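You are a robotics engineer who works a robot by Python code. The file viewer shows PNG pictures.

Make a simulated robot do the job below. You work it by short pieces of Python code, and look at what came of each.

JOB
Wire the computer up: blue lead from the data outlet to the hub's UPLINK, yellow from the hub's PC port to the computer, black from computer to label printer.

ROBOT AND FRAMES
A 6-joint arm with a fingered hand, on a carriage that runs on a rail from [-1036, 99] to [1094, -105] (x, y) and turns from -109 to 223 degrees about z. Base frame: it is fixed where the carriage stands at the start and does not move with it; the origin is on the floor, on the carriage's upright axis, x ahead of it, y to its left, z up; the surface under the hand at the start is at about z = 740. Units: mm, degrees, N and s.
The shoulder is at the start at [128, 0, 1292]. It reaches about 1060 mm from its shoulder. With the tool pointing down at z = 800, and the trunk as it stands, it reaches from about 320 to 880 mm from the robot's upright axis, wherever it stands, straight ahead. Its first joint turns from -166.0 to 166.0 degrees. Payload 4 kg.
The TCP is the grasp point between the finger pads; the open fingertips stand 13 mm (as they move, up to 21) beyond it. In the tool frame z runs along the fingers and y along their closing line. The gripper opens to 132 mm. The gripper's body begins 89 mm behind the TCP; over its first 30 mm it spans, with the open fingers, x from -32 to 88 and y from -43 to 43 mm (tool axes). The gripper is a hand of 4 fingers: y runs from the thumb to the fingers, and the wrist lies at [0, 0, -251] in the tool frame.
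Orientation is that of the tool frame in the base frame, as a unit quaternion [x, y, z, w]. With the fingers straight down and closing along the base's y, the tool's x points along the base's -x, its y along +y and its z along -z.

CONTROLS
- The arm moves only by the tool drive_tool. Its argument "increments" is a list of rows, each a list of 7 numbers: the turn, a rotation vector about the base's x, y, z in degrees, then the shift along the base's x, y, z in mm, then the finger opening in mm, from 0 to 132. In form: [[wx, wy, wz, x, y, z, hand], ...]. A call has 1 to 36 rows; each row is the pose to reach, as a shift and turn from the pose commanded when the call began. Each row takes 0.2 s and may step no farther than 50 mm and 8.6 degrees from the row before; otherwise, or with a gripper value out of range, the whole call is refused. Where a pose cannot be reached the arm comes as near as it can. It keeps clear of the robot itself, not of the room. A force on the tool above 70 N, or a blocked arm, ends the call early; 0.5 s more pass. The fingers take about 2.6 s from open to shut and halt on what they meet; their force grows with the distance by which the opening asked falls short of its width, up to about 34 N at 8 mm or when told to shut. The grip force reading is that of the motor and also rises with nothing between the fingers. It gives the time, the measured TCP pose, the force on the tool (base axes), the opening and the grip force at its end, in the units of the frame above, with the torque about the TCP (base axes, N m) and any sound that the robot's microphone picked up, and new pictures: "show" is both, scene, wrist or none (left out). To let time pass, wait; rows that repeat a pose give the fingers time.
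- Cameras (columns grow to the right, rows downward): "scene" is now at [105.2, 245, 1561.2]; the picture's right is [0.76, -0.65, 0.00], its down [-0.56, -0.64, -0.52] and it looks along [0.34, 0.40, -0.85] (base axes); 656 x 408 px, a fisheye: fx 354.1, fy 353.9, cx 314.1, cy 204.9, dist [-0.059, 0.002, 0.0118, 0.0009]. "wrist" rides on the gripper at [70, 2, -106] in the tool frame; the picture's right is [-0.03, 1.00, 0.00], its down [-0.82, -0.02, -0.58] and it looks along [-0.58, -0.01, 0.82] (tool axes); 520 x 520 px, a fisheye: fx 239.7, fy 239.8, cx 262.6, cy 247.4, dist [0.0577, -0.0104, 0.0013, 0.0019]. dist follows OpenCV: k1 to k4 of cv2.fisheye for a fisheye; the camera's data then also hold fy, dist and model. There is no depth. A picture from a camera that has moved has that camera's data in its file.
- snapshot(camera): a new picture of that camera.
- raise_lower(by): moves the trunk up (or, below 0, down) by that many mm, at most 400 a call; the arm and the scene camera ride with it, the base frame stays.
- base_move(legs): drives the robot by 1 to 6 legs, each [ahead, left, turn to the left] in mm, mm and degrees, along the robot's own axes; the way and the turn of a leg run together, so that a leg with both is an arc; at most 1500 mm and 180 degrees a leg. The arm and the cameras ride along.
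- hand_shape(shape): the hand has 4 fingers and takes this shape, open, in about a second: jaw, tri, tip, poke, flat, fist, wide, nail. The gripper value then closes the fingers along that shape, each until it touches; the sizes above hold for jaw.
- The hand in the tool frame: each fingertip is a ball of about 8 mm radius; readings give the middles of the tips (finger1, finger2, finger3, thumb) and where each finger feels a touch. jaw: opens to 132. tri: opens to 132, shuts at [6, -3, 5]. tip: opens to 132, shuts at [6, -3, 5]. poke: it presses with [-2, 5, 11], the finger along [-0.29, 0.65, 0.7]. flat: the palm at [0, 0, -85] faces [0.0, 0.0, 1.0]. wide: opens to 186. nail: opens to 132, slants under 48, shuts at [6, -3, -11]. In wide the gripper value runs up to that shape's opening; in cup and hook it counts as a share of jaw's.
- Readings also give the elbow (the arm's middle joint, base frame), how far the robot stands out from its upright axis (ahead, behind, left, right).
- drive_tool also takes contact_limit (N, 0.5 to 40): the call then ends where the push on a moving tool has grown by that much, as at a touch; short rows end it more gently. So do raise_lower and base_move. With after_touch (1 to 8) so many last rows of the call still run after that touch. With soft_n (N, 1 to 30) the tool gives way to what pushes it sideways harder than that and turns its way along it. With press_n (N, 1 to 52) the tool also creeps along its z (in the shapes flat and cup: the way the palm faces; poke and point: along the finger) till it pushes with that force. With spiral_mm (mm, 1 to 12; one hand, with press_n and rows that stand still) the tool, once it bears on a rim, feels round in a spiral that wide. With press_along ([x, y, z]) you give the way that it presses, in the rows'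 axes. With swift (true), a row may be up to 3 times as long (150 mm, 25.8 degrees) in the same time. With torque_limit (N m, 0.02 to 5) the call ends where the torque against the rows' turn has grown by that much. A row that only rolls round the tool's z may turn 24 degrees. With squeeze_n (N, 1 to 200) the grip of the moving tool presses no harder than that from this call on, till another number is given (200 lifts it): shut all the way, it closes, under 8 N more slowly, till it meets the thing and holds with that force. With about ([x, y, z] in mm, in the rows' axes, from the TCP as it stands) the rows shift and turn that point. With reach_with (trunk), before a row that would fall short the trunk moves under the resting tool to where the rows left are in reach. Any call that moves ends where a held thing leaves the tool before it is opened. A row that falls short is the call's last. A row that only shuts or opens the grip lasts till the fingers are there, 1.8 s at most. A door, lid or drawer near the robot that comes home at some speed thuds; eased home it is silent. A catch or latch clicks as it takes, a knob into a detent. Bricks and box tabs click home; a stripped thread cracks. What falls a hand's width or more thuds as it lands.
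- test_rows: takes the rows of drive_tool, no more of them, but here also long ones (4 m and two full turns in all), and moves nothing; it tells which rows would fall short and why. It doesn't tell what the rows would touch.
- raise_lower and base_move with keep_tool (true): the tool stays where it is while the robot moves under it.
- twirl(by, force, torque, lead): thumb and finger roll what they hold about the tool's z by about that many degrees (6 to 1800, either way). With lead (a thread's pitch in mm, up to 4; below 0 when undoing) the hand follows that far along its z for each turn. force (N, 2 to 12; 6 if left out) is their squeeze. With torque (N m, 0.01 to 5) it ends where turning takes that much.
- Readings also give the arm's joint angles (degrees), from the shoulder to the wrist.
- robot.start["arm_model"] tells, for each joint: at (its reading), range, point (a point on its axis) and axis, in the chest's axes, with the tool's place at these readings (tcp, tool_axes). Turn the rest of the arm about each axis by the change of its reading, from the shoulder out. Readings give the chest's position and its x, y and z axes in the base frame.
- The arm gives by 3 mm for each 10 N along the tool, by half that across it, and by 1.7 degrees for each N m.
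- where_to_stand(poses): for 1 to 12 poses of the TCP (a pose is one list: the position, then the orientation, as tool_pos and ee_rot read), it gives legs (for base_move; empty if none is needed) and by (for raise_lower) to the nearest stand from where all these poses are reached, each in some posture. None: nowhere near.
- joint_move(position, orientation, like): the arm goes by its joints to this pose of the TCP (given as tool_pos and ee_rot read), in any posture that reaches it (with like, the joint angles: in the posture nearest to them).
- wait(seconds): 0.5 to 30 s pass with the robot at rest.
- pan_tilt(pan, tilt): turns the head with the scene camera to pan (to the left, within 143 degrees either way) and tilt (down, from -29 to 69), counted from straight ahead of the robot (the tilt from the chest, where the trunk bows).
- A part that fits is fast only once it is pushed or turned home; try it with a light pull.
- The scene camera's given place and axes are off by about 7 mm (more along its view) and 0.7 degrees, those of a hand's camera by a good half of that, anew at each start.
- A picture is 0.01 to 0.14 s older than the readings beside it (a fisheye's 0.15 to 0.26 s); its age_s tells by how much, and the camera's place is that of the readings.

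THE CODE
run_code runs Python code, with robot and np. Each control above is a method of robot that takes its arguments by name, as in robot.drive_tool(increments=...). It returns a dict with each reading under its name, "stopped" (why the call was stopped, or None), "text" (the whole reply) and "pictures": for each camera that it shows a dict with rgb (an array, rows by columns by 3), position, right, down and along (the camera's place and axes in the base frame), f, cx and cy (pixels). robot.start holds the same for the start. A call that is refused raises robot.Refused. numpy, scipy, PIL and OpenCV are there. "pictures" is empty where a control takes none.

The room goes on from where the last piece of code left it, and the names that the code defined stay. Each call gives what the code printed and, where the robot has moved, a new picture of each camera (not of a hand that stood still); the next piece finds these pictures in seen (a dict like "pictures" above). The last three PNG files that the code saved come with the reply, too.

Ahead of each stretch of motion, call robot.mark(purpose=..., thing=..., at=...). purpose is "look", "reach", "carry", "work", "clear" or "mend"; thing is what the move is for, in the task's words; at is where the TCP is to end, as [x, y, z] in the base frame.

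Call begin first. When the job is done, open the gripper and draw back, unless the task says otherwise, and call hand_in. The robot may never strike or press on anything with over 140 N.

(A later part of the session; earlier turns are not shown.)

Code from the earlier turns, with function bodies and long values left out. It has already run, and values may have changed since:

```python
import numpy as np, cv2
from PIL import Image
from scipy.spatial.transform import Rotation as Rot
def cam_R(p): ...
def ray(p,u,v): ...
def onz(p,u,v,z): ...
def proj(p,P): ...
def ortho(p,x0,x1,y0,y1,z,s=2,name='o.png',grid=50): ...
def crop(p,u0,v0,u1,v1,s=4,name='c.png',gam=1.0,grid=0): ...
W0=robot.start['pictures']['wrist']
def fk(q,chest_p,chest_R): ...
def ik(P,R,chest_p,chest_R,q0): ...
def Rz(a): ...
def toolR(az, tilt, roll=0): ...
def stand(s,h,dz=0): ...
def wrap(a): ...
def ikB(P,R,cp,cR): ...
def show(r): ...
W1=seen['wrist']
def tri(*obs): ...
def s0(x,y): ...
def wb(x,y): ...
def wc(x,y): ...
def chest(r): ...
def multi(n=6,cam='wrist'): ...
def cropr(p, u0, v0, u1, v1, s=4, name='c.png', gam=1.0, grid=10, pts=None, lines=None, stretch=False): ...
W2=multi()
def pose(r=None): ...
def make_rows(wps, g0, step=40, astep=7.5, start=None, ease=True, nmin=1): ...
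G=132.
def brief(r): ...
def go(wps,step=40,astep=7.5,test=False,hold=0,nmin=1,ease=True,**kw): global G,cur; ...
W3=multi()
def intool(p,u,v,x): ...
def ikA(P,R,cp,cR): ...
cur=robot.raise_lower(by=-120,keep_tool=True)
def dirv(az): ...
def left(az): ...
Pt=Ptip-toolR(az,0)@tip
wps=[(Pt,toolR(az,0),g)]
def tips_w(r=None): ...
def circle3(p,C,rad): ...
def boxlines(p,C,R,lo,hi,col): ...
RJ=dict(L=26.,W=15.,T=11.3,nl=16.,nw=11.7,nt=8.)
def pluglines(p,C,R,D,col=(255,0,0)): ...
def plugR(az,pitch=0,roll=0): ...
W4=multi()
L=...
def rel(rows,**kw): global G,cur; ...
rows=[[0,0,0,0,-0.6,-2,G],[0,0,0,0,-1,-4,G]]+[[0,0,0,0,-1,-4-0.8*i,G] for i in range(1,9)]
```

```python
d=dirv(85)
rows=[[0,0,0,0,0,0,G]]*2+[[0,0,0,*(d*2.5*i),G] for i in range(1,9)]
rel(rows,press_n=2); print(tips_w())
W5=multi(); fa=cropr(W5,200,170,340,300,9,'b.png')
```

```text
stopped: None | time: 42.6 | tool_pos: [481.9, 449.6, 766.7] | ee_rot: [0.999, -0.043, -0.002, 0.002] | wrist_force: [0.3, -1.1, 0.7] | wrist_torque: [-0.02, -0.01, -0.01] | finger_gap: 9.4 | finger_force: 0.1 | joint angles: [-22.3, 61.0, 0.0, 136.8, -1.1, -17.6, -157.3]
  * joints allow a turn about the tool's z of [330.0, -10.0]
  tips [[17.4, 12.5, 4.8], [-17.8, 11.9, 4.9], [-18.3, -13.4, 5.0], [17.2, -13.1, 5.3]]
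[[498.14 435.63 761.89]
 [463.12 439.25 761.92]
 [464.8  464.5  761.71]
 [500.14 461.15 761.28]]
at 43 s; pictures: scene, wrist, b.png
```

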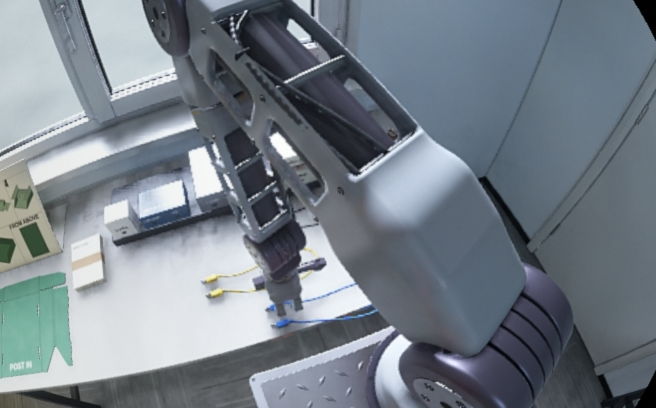

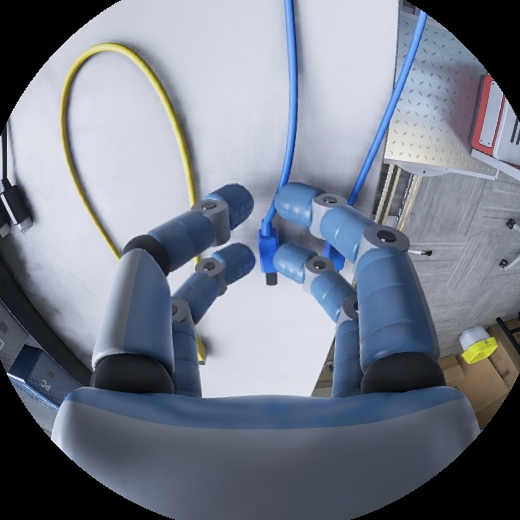

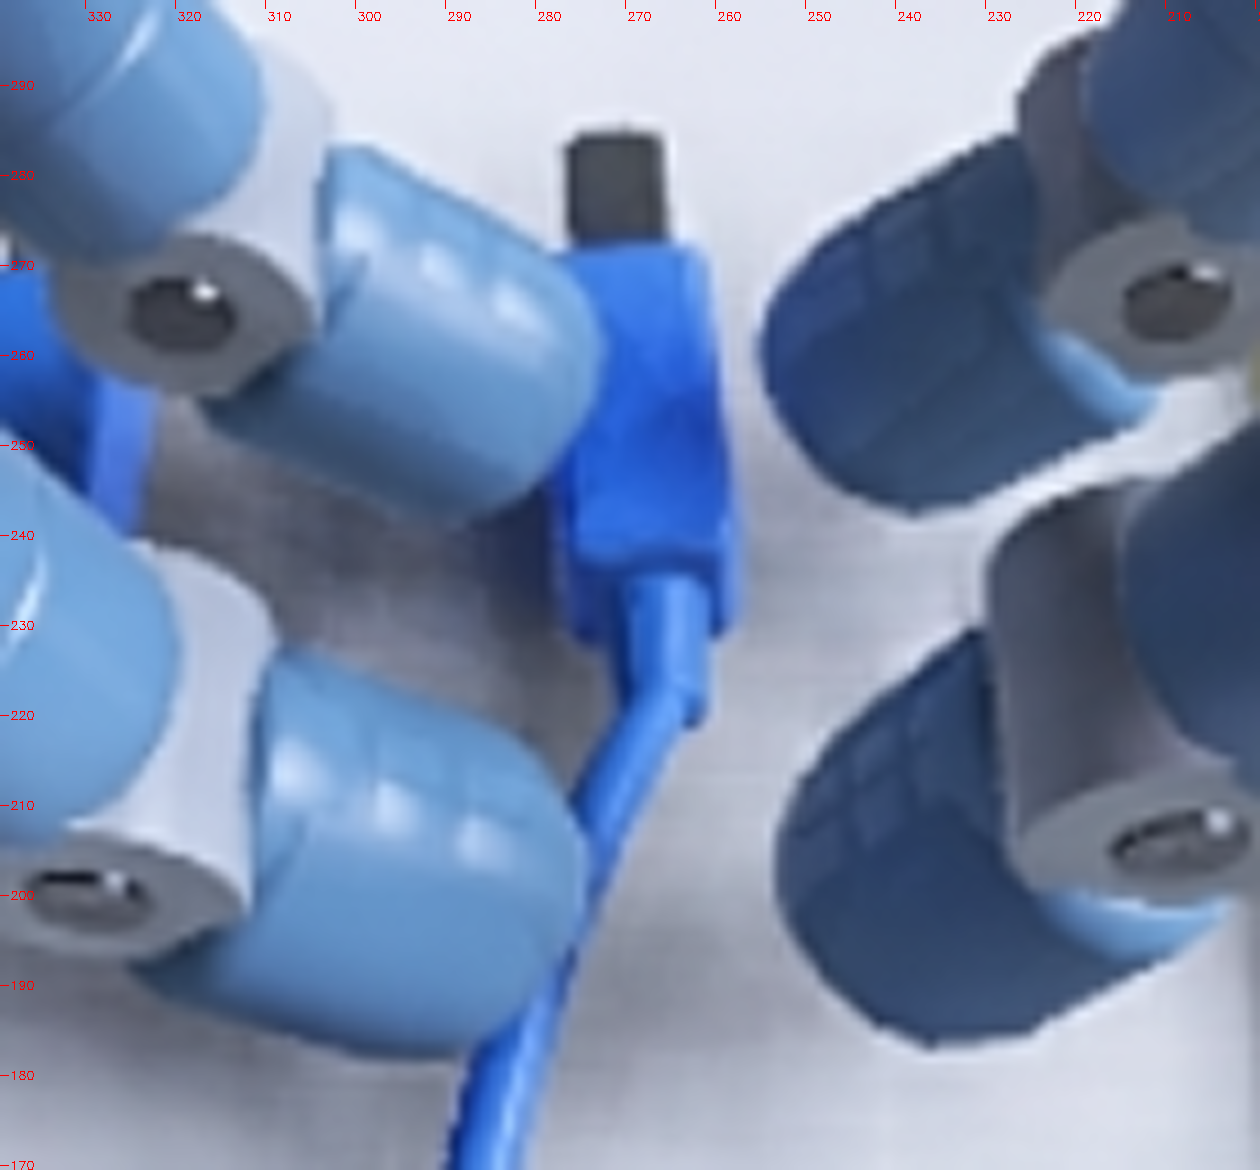

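```python
a=ortho(W4,420,720,340,520,746,4,'a.png',grid=20); b=ortho(W5,420,720,340,520,746,4,'b.png',grid=20)
Image.fromarray(np.vstack([a,b])).save('a.png')
print(cur['text'])
```

```text
time: 42.6
tool_pos: [481.9, 449.6, 766.7]
ee_rot: [0.999, -0.043, -0.002, 0.002]
wrist_force: [0.3, -1.1, 0.7]
wrist_torque: [-0.02, -0.01, -0.01]
finger_gap: 9.4
finger_force: 0.1
shape: tip
fingertips: [[17.4, 12.5, 4.8], [-17.8, 11.9, 4.9], [-18.3, -13.4, 5.0], [17.2, -13.1, 5.3]]
joint angles: [-22.3, 61.0, 0.0, 136.8, -1.1, -17.6, -157.3]
elbow: [461.3, 523.8, 1388.3]
joints allow a turn about the tool's z of: [330.0, -10.0]
trunk travel left (down, up): [-532.0, 96.0]
robot x, y, heading: [553.6, -49.3, 84.5]
stands out: [646.0, 300.0, 1828.0, 782.0]
chest position: [573.7, 149.2, 1217.1]
chest axes: [[0.0981, 0.9952, 0.0], [-0.9952, 0.0981, 0.0], [0.0, 0.0, 1.0]]
head pan, tilt: [-19.9, 54.0]
at 43 s; pictures: b.png, a.png
```

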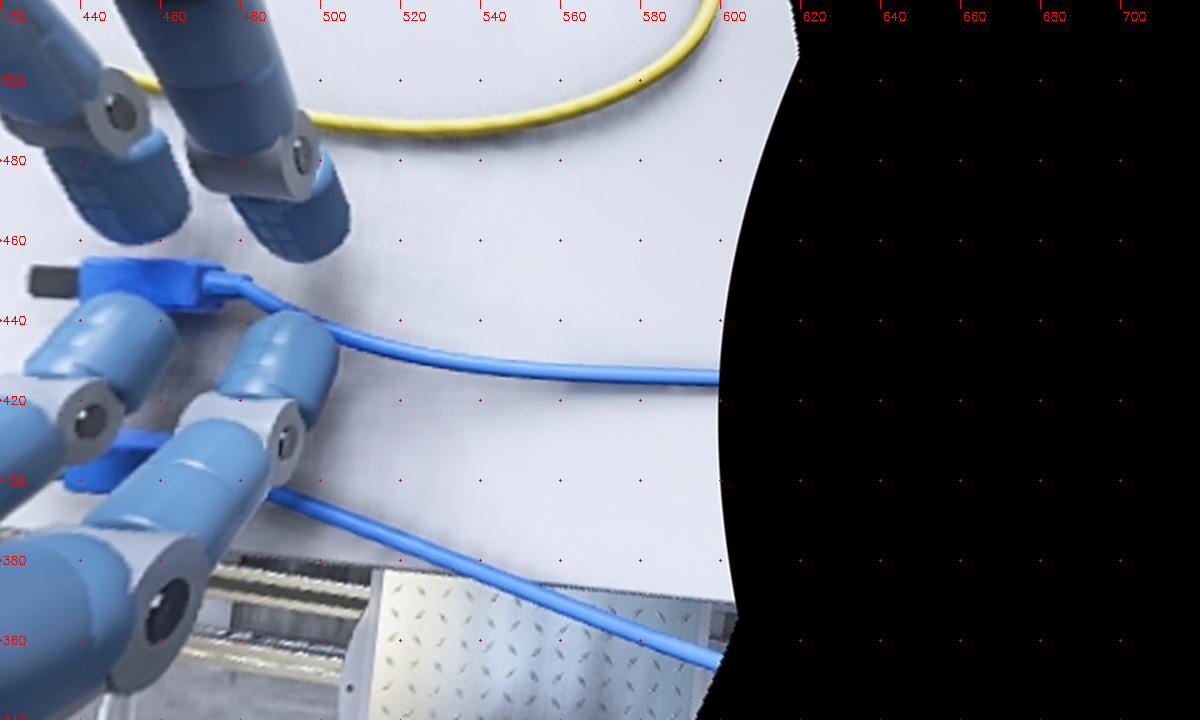

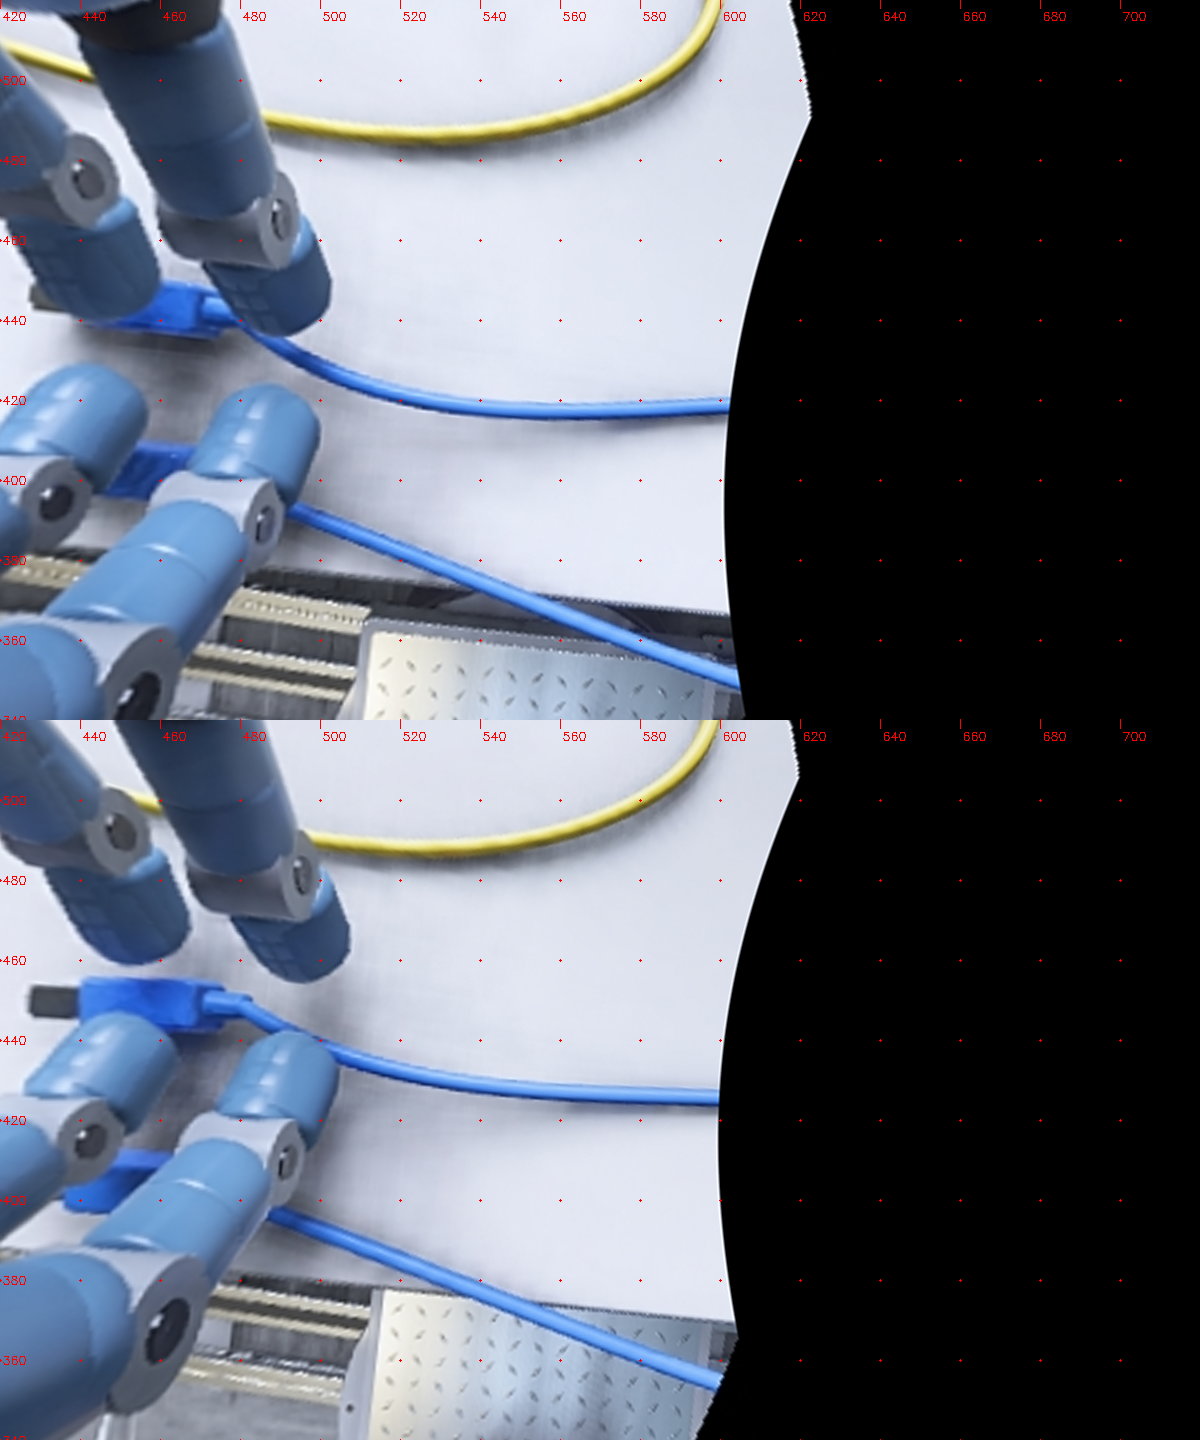

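```python
data=[(W0,[116.5,612.5,1041.4],[0,1,0,0]),(W1,[120.1,613.7,1040.2],[-0.001,1.0,0.0,0.001]),(W2,[266.6,615.1,839.5],[0.685,-0.664,-0.215,-0.209]),(W3,[477.0,396.9,794.7],[0.966,0.001,-0.26,-0.002]),(W4,[481.4,431.5,774.7],[0.999,-0.043,-0.002,0.002]),(W5,[481.9,449.6,766.7],[0.999,-0.043,-0.002,0.002])]
for p,P_,q_ in data:
    R_=Rot.from_quat(q_).as_matrix(); print(R_.T@(p['position']-P_),Rot.from_matrix(R_.T@cam_R(p)).as_rotvec(degrees=True))
P,R=pose()
fa=cropr(W5,260,165,460,410,5,'a.png'); fb=cropr(W5,70,165,270,410,5,'b.png')
```

```text
[  70.     1.7 -105.4] [-27.29 -28.02  88.23]
[  69.68    2.54 -107.54] [-27.37 -27.95  88.3 ]
[  69.22    3.48 -105.71] [-27.32 -28.13  88.21]
[  68.94    0.65 -106.73] [-27.51 -27.96  88.23]
[  69.27    1.86 -107.26] [-27.35 -28.15  88.33]
[  70.3     0.97 -106.97] [-27.39 -28.14  88.19]
at 43 s; pictures: a.png, b.png
```

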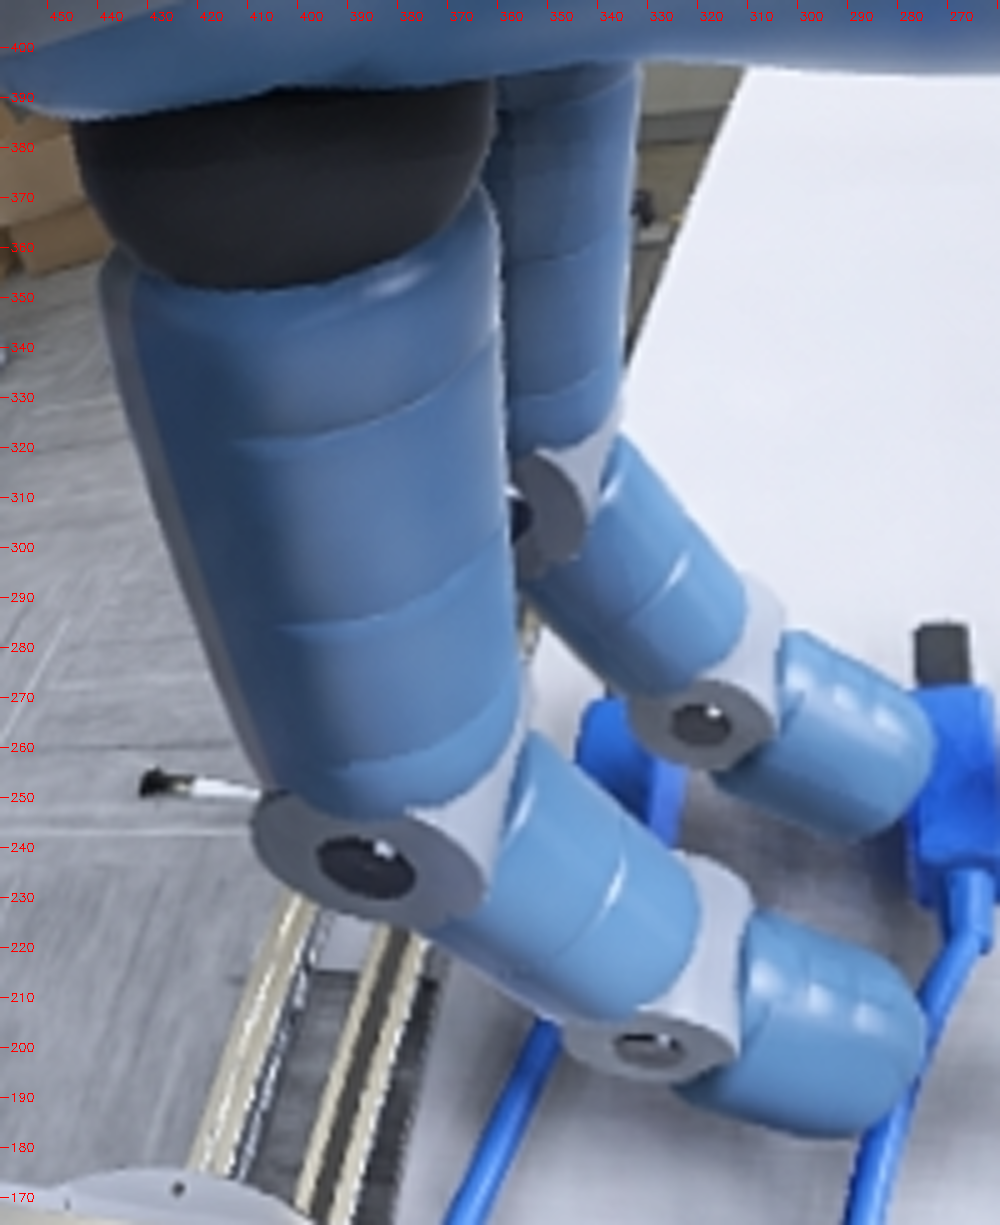

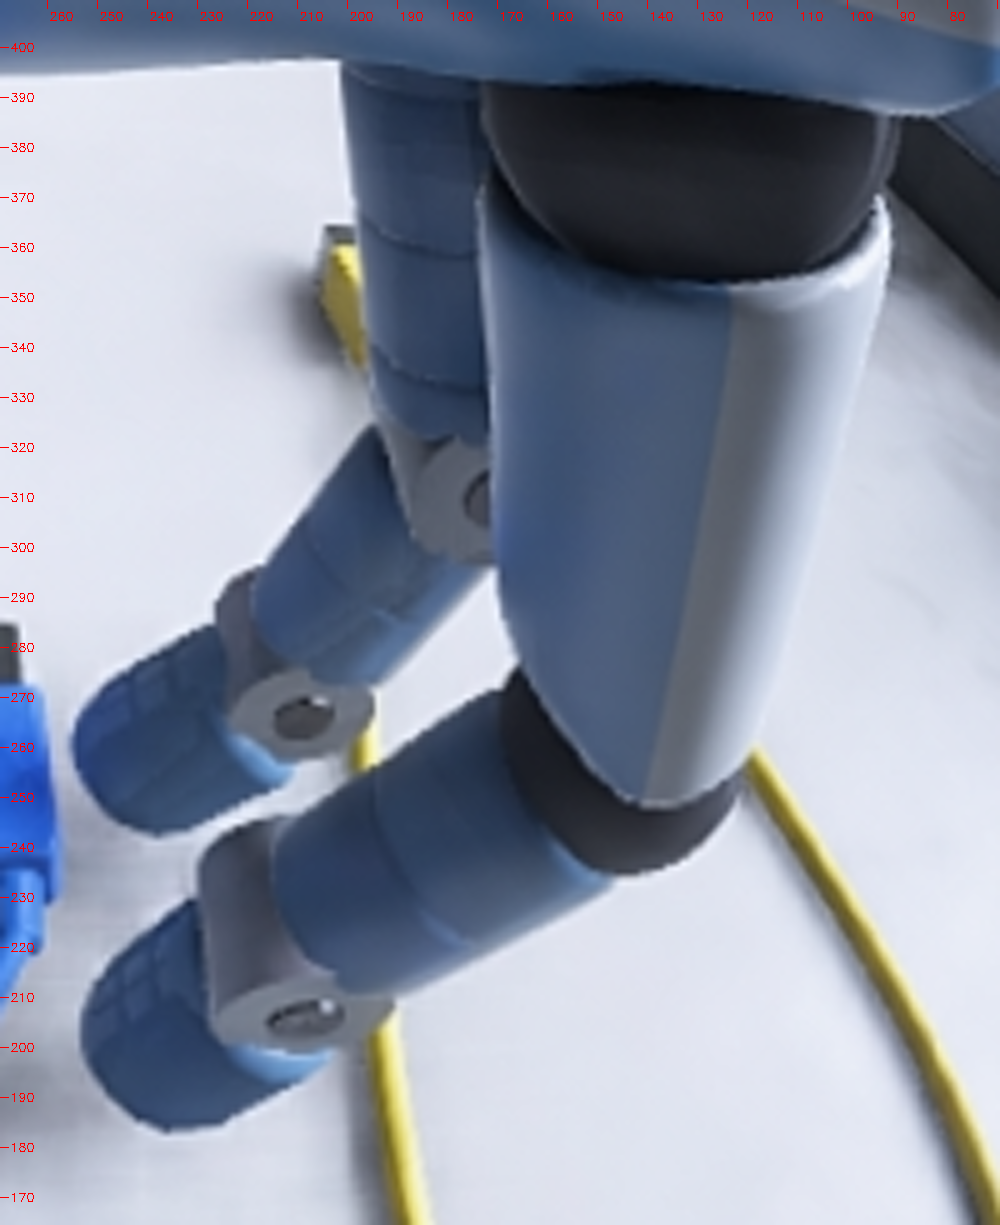

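```python
CAM_T=np.array([69.6,1.9,-106.5]); CAM_R=Rot.from_rotvec([-27.37,-28.06,88.26],degrees=True).as_matrix()
def toolcam(p):
    q=dict(p); q['position']=CAM_T.copy(); q['right'],q['down'],q['along']=CAM_R.T; return q
T5=toolcam(W5); T5b=dict(T5); T5b['position']=CAM_T+[36,0,0]
def st(a,b): return tri((T5,*a[1:]),(T5b,*b[1:]))
print('distal',st(fa(648,1047),fa(701,722)),'knuckle',st(fa(366,868),fa(497,512)))
def tx(o,x):
    d=ray(T5,*o[1:]); return CAM_T+d*(x-CAM_T[0])/d[0]
for x in (26,28,30): print(x,tx(fa(366,868),x),tx(fa(250,830),x),tx(fa(648,1047),x))
print('thumb',tx(fb(745,775),20),tx(fb(890,230),20),tx(fa(100,270),20))
# hand orientation from plug orientation; plug frame: x nose, z thin way (closing line), y wide way
def handR(Rp,tau,skew,side):
    # side=+1: camera lies toward the plug's +y
    a=Rp[:,0]; b=Rp[:,1]*side
    t=np.radians(tau); z=a*np.sin(t)-b*np.cos(t); x=b*np.sin(t)+a*np.cos(t); y=np.cross(z,x)
    R=np.array([x,y,z]).T
    return Rot.from_rotvec(b*np.radians(skew)).as_matrix()@R
PIN=np.array([-18,0,4.8])
def ikall(P,R,cp,cR):
    d=cR.T@(np.array(P)-R[:,2]*251-cp); q1=-np.degrees(np.arctan2(d[1],d[0]))
    q,e=ik(np.array(P,float),R,cp,cR,[q1,80,0,95,-40,-70,0]); q=wrap(q)
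    q2=q.copy(); q2[4]+=180;q2[5]*=-1;q2[6]+=180; q2=wrap(q2)
    return (q,q2,e) if q[5]<0 else (q2,q,e)
Rg=handR(plugR(177,0,90),76,0,1); print(Rg.round(2))
for s,dz,dy in ((150,0,0),(300,0,0),(400,0,0),(550,0,0),(550,-75,71),(700,0,0)):
    cp,cR=stand(s,84.5,dz); cp[1]+=dy; print('s',s,dz)
    for nm,Pp,R_ in (('bB',[466,449,749],Rg),('yel',[350,533,749],Rg),('blk',[537,636,749],Rg),
        ('out camR',[157,750,789],handR(plugR(84.5,0,0),76,10,-1)),('out camL',[157,750,789],handR(plugR(84.5,0,0),76,10,1)),
        ('lan camR',[415,725,789],handR(plugR(84.5,0,0),76,10,-1)),('prn camR',[650,703,789],handR(plugR(84.5,0,0),76,10,-1))):
        qb,qa,e=ikall(np.array(Pp)-R_@PIN,R_,cp,cR); print('  ',nm,qb.round(0)[[0,1,3,4,5,6]],qa.round(0)[4:],round(e,1),R_[:,2].round(2))
```

```text
distal (array([ 28.17,  29.23, -13.69]), [[-0.9, -0.1], [0.8, 0.1]]) knuckle (array([ 29.16,  41.62, -43.8 ]), [[-1.4, -0.5], [1.1, 0.4]])
26 [ 26.    45.15 -39.21] [ 26.    52.41 -44.23] [26.   31.07 -8.98]
28 [ 28.    43.17 -42.29] [ 28.    50.09 -47.09] [ 28.    29.73 -13.46]
30 [ 30.    41.18 -45.38] [ 30.    47.78 -49.94] [ 30.    28.39 -17.93]
thumb [ 20.   -55.   -39.14] [ 20.   -42.04 -84.91] [ 20.    44.31 -84.04]
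[[-0.24  0.05 -0.97]
 [ 0.01  1.    0.05]
 [ 0.97  0.   -0.24]]
s 150 0
   bB [  54.  110.   35. -146. -106.  109.] [ 34. 106. -71.] 0.0 [-0.97  0.05 -0.24]
   yel [  41.  103.   53. -135.  -93.  107.] [ 45.  93. -73.] 0.0 [-0.97  0.05 -0.24]
   blk [  47.  113.   11. -133. -100.  128.] [ 47. 100. -52.] 79.9 [-0.97  0.05 -0.24]
   out camR [   2.  108.   78.  -17. -105.  176.] [163. 105.  -4.] 0.0 [-0.15  0.97  0.17]
   out camL [-20.  96.  90.  34. -85.   1.] [-146.   85. -179.] 0.0 [ 0.33  0.93 -0.17]
   lan camR [  35.  109.   63.  -48.  -94. -176.] [132.  94.   4.] 0.0 [-0.15  0.97  0.17]
   prn camR [  52.  125.   11.  -65.  -76. -143.] [115.  76.  37.] 24.8 [-0.15  0.97  0.17]
s 300 0
   bB [  44.   98.   71. -138.  -84.   97.] [ 42.  84. -83.] 0.0 [-0.97  0.05 -0.24]
   yel [  28.   98.   74. -122.  -80.   97.] [ 58.  80. -83.] 0.0 [-0.97  0.05 -0.24]
   blk [  37.  118.   11. -127. -103.  130.] [ 53. 103. -50.] 25.1 [-0.97  0.05 -0.24]
   out camR [ -19.  108.   75.    5. -102.  178.] [-175.  102.   -2.] 0.0 [-0.15  0.97  0.17]
   out camL [-37.  97.  78.  52. -77.  -7.] [-128.   77.  173.] 0.0 [ 0.33  0.93 -0.17]
   lan camR [  17.  108.   75.  -32. -102.  176.] [148. 102.  -4.] 0.0 [-0.15  0.97  0.17]
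   prn camR [  42.  113.   49.  -55.  -89. -167.] [125.  89.  13.] 0.0 [-0.15  0.97  0.17]
s 400 0
   bB [  35.   96.   83. -128.  -76.   90.] [ 52.  76. -90.] 0.0 [-0.97  0.05 -0.24]
   yel [  18.   97.   82. -110.  -77.   92.] [ 70.  77. -88.] 0.0 [-0.97  0.05 -0.24]
   blk [  29.  113.   25. -123.  -99.  124.] [ 57.  99. -56.] 0.0 [-0.97  0.05 -0.24]
   out camR [-31. 109.  67.  17. -95. 176.] [-163.   95.   -4.] 0.0 [-0.15  0.97  0.17]
   out camL [-45. 100.  64.  63. -72. -18.] [-117.   72.  162.] 0.0 [ 0.33  0.93 -0.17]
   lan camR [   3.  108.   78.  -18. -105.  176.] [162. 105.  -4.] 0.0 [-0.15  0.97  0.17]
   prn camR [  33.  109.   64.  -47.  -95. -178.] [133.  95.   2.] 0.0 [-0.15  0.97  0.17]
s 550 0
   bB [  17.   96.   94. -107.  -73.   80.] [  73.   73. -100.] 0.0 [-0.97  0.05 -0.24]
   yel [ -1.  96.  85. -91. -76.  88.] [ 89.  76. -92.] 0.0 [-0.97  0.05 -0.24]
   blk [  16.  103.   53. -113.  -85.  112.] [ 67.  85. -68.] 0.0 [-0.97  0.05 -0.24]
   out camR [-44. 115.  42.  30. -80. 166.] [-150.   80.  -14.] 0.0 [-0.15  0.97  0.17]
   out camL [-54. 119.  11.  83. -66. -52.] [-97.  66. 128.] 6.9 [ 0.33  0.93 -0.17]
   lan camR [ -18.  108.   75.    4. -103.  178.] [-176.  103.   -2.] 0.0 [-0.15  0.97  0.17]
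   prn camR [  15.  108.   76.  -30. -103.  176.] [150. 103.  -4.] 0.0 [-0.15  0.97  0.17]
s 550 -75
   bB [  22.   88.  113. -108.  -68.   69.] [  72.   68. -111.] 0.0 [-0.97  0.05 -0.24]
   yel [ -0.  86. 107. -89. -76.  76.] [  91.   76. -104.] 0.0 [-0.97  0.05 -0.24]
   blk [  19.   88.   83. -114.  -80.   99.] [ 66.  80. -81.] 0.0 [-0.97  0.05 -0.24]
   out camR [-50.  98.  75.  35. -94. 174.] [-145.   94.   -6.] 0.0 [-0.15  0.97  0.17]
   out camL [-59.  94.  59.  79. -74. -30.] [-101.   74.  150.] 0.0 [ 0.33  0.93 -0.17]
   lan camR [ -20.   98.   99.    7. -116.  180.] [-173.  116.   -0.] 0.0 [-0.15  0.97  0.17]
   prn camR [  20.   98.   99.  -37. -114.  167.] [143. 114. -13.] 0.0 [-0.15  0.97  0.17]
s 700 0
   bB [ -5.  96.  96. -84. -77.  77.] [  96.   77. -103.] 0.0 [-0.97  0.05 -0.24]
   yel [-20.  97.  81. -74. -75.  93.] [106.  75. -87.] 0.0 [-0.97  0.05 -0.24]
   blk [  2. 101.  60. -99. -78. 109.] [ 81.  78. -71.] 0.0 [-0.97  0.05 -0.24]
   out camR [-53. 123.  11.  42. -57. 149.] [-138.   57.  -31.] 38.3 [-0.15  0.97  0.17]
   out camL [-58. 115.  11.  85. -54. -56.] [-95.  54. 124.] 78.6 [ 0.33  0.93 -0.17]
   lan camR [-35. 109.  62.  21. -92. 175.] [-159.   92.   -5.] 0.0 [-0.15  0.97  0.17]
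   prn camR [  -6.  108.   78.   -8. -105.  177.] [172. 105.  -3.] 0.0 [-0.15  0.97  0.17]
at 43 s; pictures: none, as the robot has not moved
```

```python
def plugR(az,pitch=0,roll=0): return Rz(az)@Rot.from_euler('y',-pitch,degrees=True).as_matrix()@Rot.from_euler('x',roll,degrees=True).as_matrix()
# on the table: roll=+90 (plug +y up); in the socket: roll=180 (plug +y to the right); hand fixed to the plug
TAU,SK=76,-10
H=lambda az,roll,pitch=0: handR(plugR(az,pitch,roll),TAU,SK,1)
print(H(175,90).round(2)); print(H(84.5,180).round(2))
for s,dz,dy in ((50,0,0),(150,0,0),(50,-75,71),(120,-75,71),(200,-75,71),(300,-75,71),(400,-75,71),(553,-75,71)):
    cp,cR=stand(s,84.5,dz); cp[1]+=dy; print('s',s,dz)
    for nm,Pp,R_ in (('bA',[466,403,749],H(175,90)),('yel',[350,533,749],H(180,90)),('blk',[537,636,749],H(180,90)),
        ('out',[157,750,789],H(84.5,180)),('out-60',[151,690,800],H(84.5,180)),('upl',[249,741,789],H(84.5,180)),('pc',[325,734,789],H(84.5,180)),
        ('lan',[415,725,789],H(84.5,180)),('usb',[520,715,789],H(84.5,180)),('prn',[650,703,789],H(84.5,180))):
        qb,qa,e=ikall(np.array(Pp)-R_@PIN,R_,cp,cR)
        okA=abs(qa[4])<162 and abs(qa[5])<113 and abs(qa[6])<170 and e<1 and qa[1]<116
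        print('  ',nm,qa.round(0)[[0,1,3,4,5,6]],round(e,1),'' if okA else 'X')
```

```text
[[-0.23  0.26 -0.94]
 [ 0.06  0.97  0.25]
 [ 0.97  0.   -0.24]]
[[ 0.99 -0.02 -0.15]
 [ 0.14 -0.17  0.97]
 [-0.04 -0.98 -0.17]]
s 50 0
   bA [ 66. 119.  11.  37. 115. -62.] 10.2 X
   yel [ 50. 111.  30.  45. 104. -63.] 0.0 
   blk [ 53. 112.  11.  49.  94. -50.] 109.9 X
   out [ 16.  96.  92. 150.  87.  -1.] 0.0 
   out-60 [ 19.  95. 101. 147.  94.  -6.] 0.0 
   upl [ 28.  96.  86. 138.  82.   1.] 0.0 
   pc [ 36.  97.  79. 130.  78.   6.] 0.0 
   lan [ 43.  99.  67. 120.  73.  15.] 0.0 
   usb [ 51. 106.  44. 107.  69.  31.] 0.0 
   prn [ 56. 117.  11.  96.  61.  54.] 36.2 X
s 150 0
   bA [ 62. 102.  55.  37.  94. -76.] 0.0 
   yel [ 43. 101.  59.  49.  89. -75.] 0.0 
   blk [ 48. 114.  11.  52.  99. -50.] 67.2 X
   out [  2.  96.  94. 164.  90.  -0.] 0.0 X
   out-60 [  2.  95. 104. 164.  99.  -3.] 0.0 X
   upl [ 15.  96.  92. 151.  87.  -1.] 0.0 
   pc [ 25.  96.  88. 141.  83.   0.] 0.0 
   lan [ 35.  96.  80. 131.  78.   5.] 0.0 
   usb [ 44.  99.  66. 119.  73.  15.] 0.0 
   prn [ 52. 110.  32. 103.  68.  39.] 0.0 
s 50 -75
   bA [ 72.  98.  49.  28. 106. -74.] 0.0 
   yel [ 55.  92.  65.  38.  94. -76.] 0.0 
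   blk [ 57. 109.  11.  46. 108. -50.] 69.2 X
   out [ 20.  87. 112. 146.  96.  -8.] 0.0 
   out-60 [ 25.  87. 120. 141. 102. -15.] 0.0 
   upl [ 33.  86. 106. 133.  88.  -6.] 0.0 
   pc [ 42.  86.  99. 125.  83.  -2.] 0.0 
   lan [ 50.  86.  89. 115.  78.   7.] 0.0 
   usb [ 56.  90.  71. 105.  75.  21.] 0.0 
   prn [ 62. 105.  29.  92.  74.  49.] 0.0 
s 120 -75
   bA [ 69.  91.  69.  29.  94. -80.] 0.0 
   yel [ 51.  89.  78.  42.  86. -81.] 0.0 
   blk [ 53. 111.  11.  48. 112. -50.] 35.1 X
   out [  9.  87. 114. 157. 100.  -6.] 0.0 
   out-60 [ 11.  89. 122. 154. 108. -11.] 0.0 
   upl [ 24.  86. 111. 142.  94.  -8.] 0.0 
   pc [ 34.  86. 106. 133.  88.  -6.] 0.0 
   lan [ 44.  86.  97. 122.  82.   0.] 0.0 
   usb [ 52.  87.  83. 112.  77.  11.] 0.0 
   prn [ 59.  95.  57. 100.  74.  31.] 0.0 
s 200 -75
   bA [ 66.  87.  85.  32.  83. -86.] 0.0 
   yel [ 45.  87.  89.  49.  79. -87.] 0.0 
   blk [ 48. 109.  20.  49. 111. -53.] 0.0 
   out [ -5.  87. 114. 171. 102.  -1.] 0.0 X
   out-60 [ -6.  89. 122. 172. 111.  -2.] 0.0 X
   upl [ 11.  87. 114. 155.  99.  -6.] 0.0 
   pc [ 23.  86. 111. 143.  94.  -8.] 0.0 
   lan [ 35.  86. 105. 131.  87.  -6.] 0.0 
   usb [ 46.  86.  94. 120.  80.   2.] 0.0 
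   prn [ 55.  89.  75. 107.  75.  18.] 0.0 
s 300 -75
   bA [ 61.  86. 100.  40.  71. -94.] 0.0 
   yel [ 36.  86. 100.  60.  73. -95.] 0.0 
   blk [ 42.  95.  58.  50.  94. -68.] 0.0 
   out [ -22.   87.  111. -172.   98.    5.] 0.0 X
   out-60 [ -26.   87.  119. -168.  106.    8.] 0.0 X
   upl [ -7.  87. 114. 172. 102.  -0.] 0.0 X
   pc [  7.  87. 114. 159. 100.  -5.] 0.0 
   lan [ 22.  87. 111. 144.  95.  -8.] 0.0 
   usb [ 36.  86. 104. 131.  87.  -5.] 0.0 
   prn [ 49.  86.  90. 117.  79.   6.] 0.0 
s 400 -75
   bA [  53.   87.  112.   52.   64. -105.] 0.0 
   yel [  23.   86.  107.   75.   72. -103.] 0.0 
   blk [ 35.  90.  74.  57.  85. -76.] 0.0 
   out [ -35.   86.  105. -159.   90.    6.] 0.0 
   out-60 [ -41.   85.  113. -153.   96.   10.] 0.0 
   upl [ -23.   87.  111. -171.   98.    5.] 0.0 X
   pc [-11.  87. 114. 176. 101.   1.] 0.0 X
   lan [  5.  87. 114. 160. 101.  -5.] 0.0 
   usb [ 23.  87. 111. 144.  94.  -8.] 0.0 
   prn [ 39.  86. 102. 127.  85.  -3.] 0.0 
s 553 -75
   bA [  30.   92.  123.   81.   67. -126.] 0.0 
   yel [  -1.   87.  111.  100.   78. -108.] 0.0 
   blk [ 20.  87.  88.  73.  77. -85.] 0.0 
   out [ -50.   87.   88. -144.   76.   -1.] 0.0 
   out-60 [ -56.   84.   96. -139.   81.    3.] 0.0 
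   upl [ -42.   86.   99. -153.   85.    5.] 0.0 
   pc [ -33.   86.  106. -161.   92.    6.] 0.0 
   lan [ -21.   87.  112. -173.   99.    5.] 0.0 X
   usb [ -3.  87. 114. 169. 102.  -2.] 0.0 X
   prn [ 19.  87. 112. 147.  96.  -8.] 0.0
at 43 s; pictures: none, as the robot has not moved
```

```python
HANDPTS=np.array([[x,y,z] for x in (-35,35) for y in (-50,50) for z in (-45,-89,-138)]+[[x,y,13] for x in (-26,26) for y in (-25,25)]+[[88,y,z] for y in (-20,20) for z in (-89,-125)]+[[x,y,-251] for x in (-45,45) for y in (-45,45)],float)
cp,cR=chest(cur)
P0,R0=pose(); Pl=P0+[0,0,70]
q0,_=ikA(Pl,R0,cp,cR)
Rg=H(175,90); pinA=np.array([458.6,404,749.5])-dirv(175)*6.5
Ppre=pinA-Rg@PIN-dirv(175)*35+[0,0,55]
qb,q1,e=ikall(Ppre,Rg,cp,cR); print(q0,q1,Ppre)
for a in np.linspace(0,1,9):
    p_,R_=fk(q0+a*(q1-q0),cp,cR); W=p_+HANDPTS@R_.T; print(round(a,2),p_.round(0),W[:,2].min().round(0),W[:,0].max().round(0),W[:,1].min().round(0))
```

```text
[ -22.39   49.03    0.    141.85   -1.57  -10.75 -156.77] [  35.14   84.52    0.    129.59   76.26   64.1  -124.16] [500.23 400.3  823.13]
0.0 [482. 450. 837.] 823.0 572.0 397.0
0.12 [531. 406. 817.] 797.0 616.0 356.0
0.25 [554. 356. 808.] 781.0 632.0 318.0
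0.38 [553. 314. 807.] 775.0 658.0 280.0
0.5 [534. 290. 812.] 777.0 681.0 258.0
0.62 [508. 290. 818.] 783.0 709.0 252.0
0.75 [487. 312. 824.] 790.0 731.0 271.0
0.88 [483. 352. 827.] 795.0 739.0 300.0
1.0 [500. 400. 823.] 795.0 758.0 291.0
at 43 s; pictures: none, as the robot has not moved
```

```python
robot.mark(purpose='mend',thing='blue lead: change to a grip from behind',at=Ppre.tolist())
go([(P0+[0,0,12],R0,12),(Pl,R0,24)],step=25)
cur=robot.joint_move(position=Ppre.tolist(),orientation=Rot.from_matrix(Rg).as_quat().tolist(),like=q1.tolist()); brief(cur)
robot.mark(purpose='reach',thing='blue lead, first plug',at=Ppre.tolist())
cur=robot.base_move(legs=[[0,445,0]],keep_tool=True); brief(cur); print(cur['robot x, y, heading'],cur['chest position'])
```

```text
stopped: None | time: 44.1 | tool_pos: [482.7, 449.4, 837.8] | ee_rot: [0.999, -0.043, -0.002, 0.001] | wrist_force: [-0.3, -0.1, 0.0] | wrist_torque: [-0.03, -0.02, 0.02] | finger_gap: 22.6 | finger_force: 0.0 | joint angles: [-22.3, 49.0, 0.0, 142.1, -1.8, -11.1, -156.7]
  * joints allow a turn about the tool's z of [330.0, -10.0]
  tips [[18.1, 19.9, 5.8], [-17.5, 20.3, 4.8], [-17.9, -20.1, 6.1], [18.4, -19.8, 5.6]]
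stopped: None | time: 47.3 | tool_pos: [499.9, 400.1, 822.5] | ee_rot: [0.102, 0.781, 0.08, -0.61] | wrist_force: [-0.4, -0.3, 0.4] | wrist_torque: [-0.02, -0.03, 0.02] | finger_gap: 22.7 | finger_force: 0.0 | joint angles: [35.2, 84.6, 0.0, 129.4, 76.1, 64.0, -124.1]
  tips [[18.1, 19.9, 5.8], [-17.5, 20.3, 4.8], [-17.9, -20.1, 6.1], [18.4, -19.8, 5.6]]
stopped: None | time: 56.9 | tool_pos: [492.3, 399.5, 823.1] | ee_rot: [0.102, 0.782, 0.081, -0.609] | wrist_force: [0.2, 0.0, 0.0] | wrist_torque: [-0.01, 0.01, 0.02] | finger_gap: 22.7 | finger_force: 0.0 | joint angles: [70.9, 86.1, 0.0, 68.6, 27.8, 98.4, -78.2]
  tips [[18.1, 19.9, 5.8], [-17.5, 20.3, 4.8], [-17.9, -20.1, 6.1], [18.4, -19.8, 5.6]]
[98.1, -10.3, 84.2] [120.8, 193.3, 1218.2]
at 57 s; pictures: scene, wrist
```

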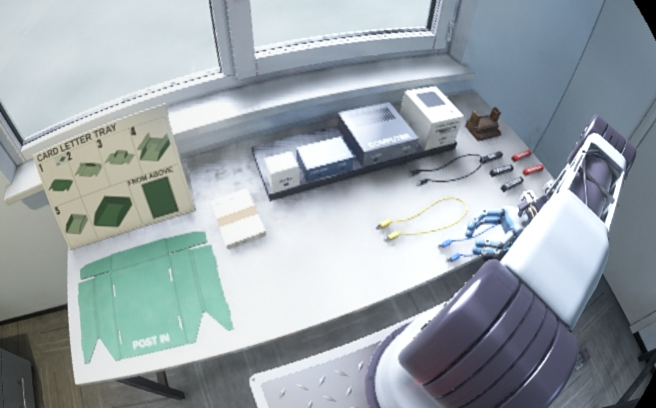

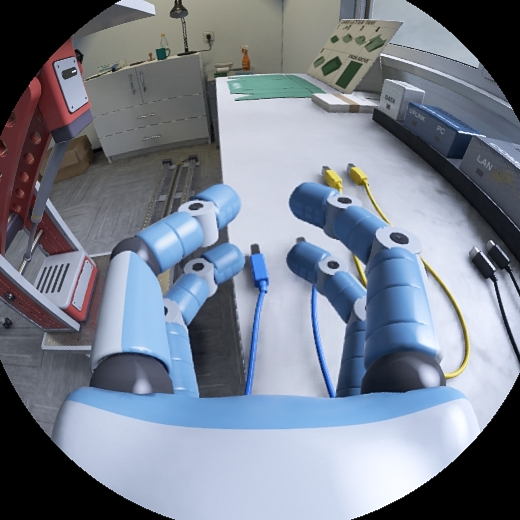

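```python
def cropu(p,u0,v0,u1,v1,s=4,name='c.png',gam=1.0,grid=10,pts=None,lines=None,rot=0,stretch=False):
    # rot: quarter turns counter-clockwise; returns a map from shown pixels to true pixels
    a=p['rgb'][v0:v1,u0:u1].astype(float)
    if stretch: lo,hi=np.percentile(a,(0.2,99.0)); a=np.clip((a-lo)/(hi-lo),0,1)*255
    a=(255*(a/255.)**gam).astype(np.uint8)
    im=np.ascontiguousarray(cv2.resize(a,None,fx=s,fy=s,interpolation=cv2.INTER_CUBIC)); h,w=im.shape[:2]
    T=lambda u,v:(int(round(((u-u0+.5)*s-.5)*16)),int(round(((v-v0+.5)*s-.5)*16)))
    if pts is not None:
        for u,v in pts: cv2.drawMarker(im,tuple(x//16 for x in T(u,v)),(255,0,255),cv2.MARKER_CROSS,9,1)
    if lines is not None:
        for L,col in lines:
            for a_,b_ in zip(L[:-1],L[1:]): cv2.line(im,T(*a_),T(*b_),col,1,cv2.LINE_AA,4)
    im=np.ascontiguousarray(np.rot90(im,rot)); Image.fromarray(im).save(name)
    def f(x,y):
        if rot%4==1: x,y=w-1-y,x
        elif rot%4==2: x,y=w-1-x,h-1-y
        elif rot%4==3: x,y=y,h-1-x
        return (p,u0-.5+(x+.5)/s,v0-.5+(y+.5)/s)
    return f
W6=multi()
f6a=cropu(W6,200,220,330,320,10,'a.png')
f6b=cropu(W6,310,70,520,200,7,'b.png')
```

```text
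at 57 s; pictures: a.png, b.png
```

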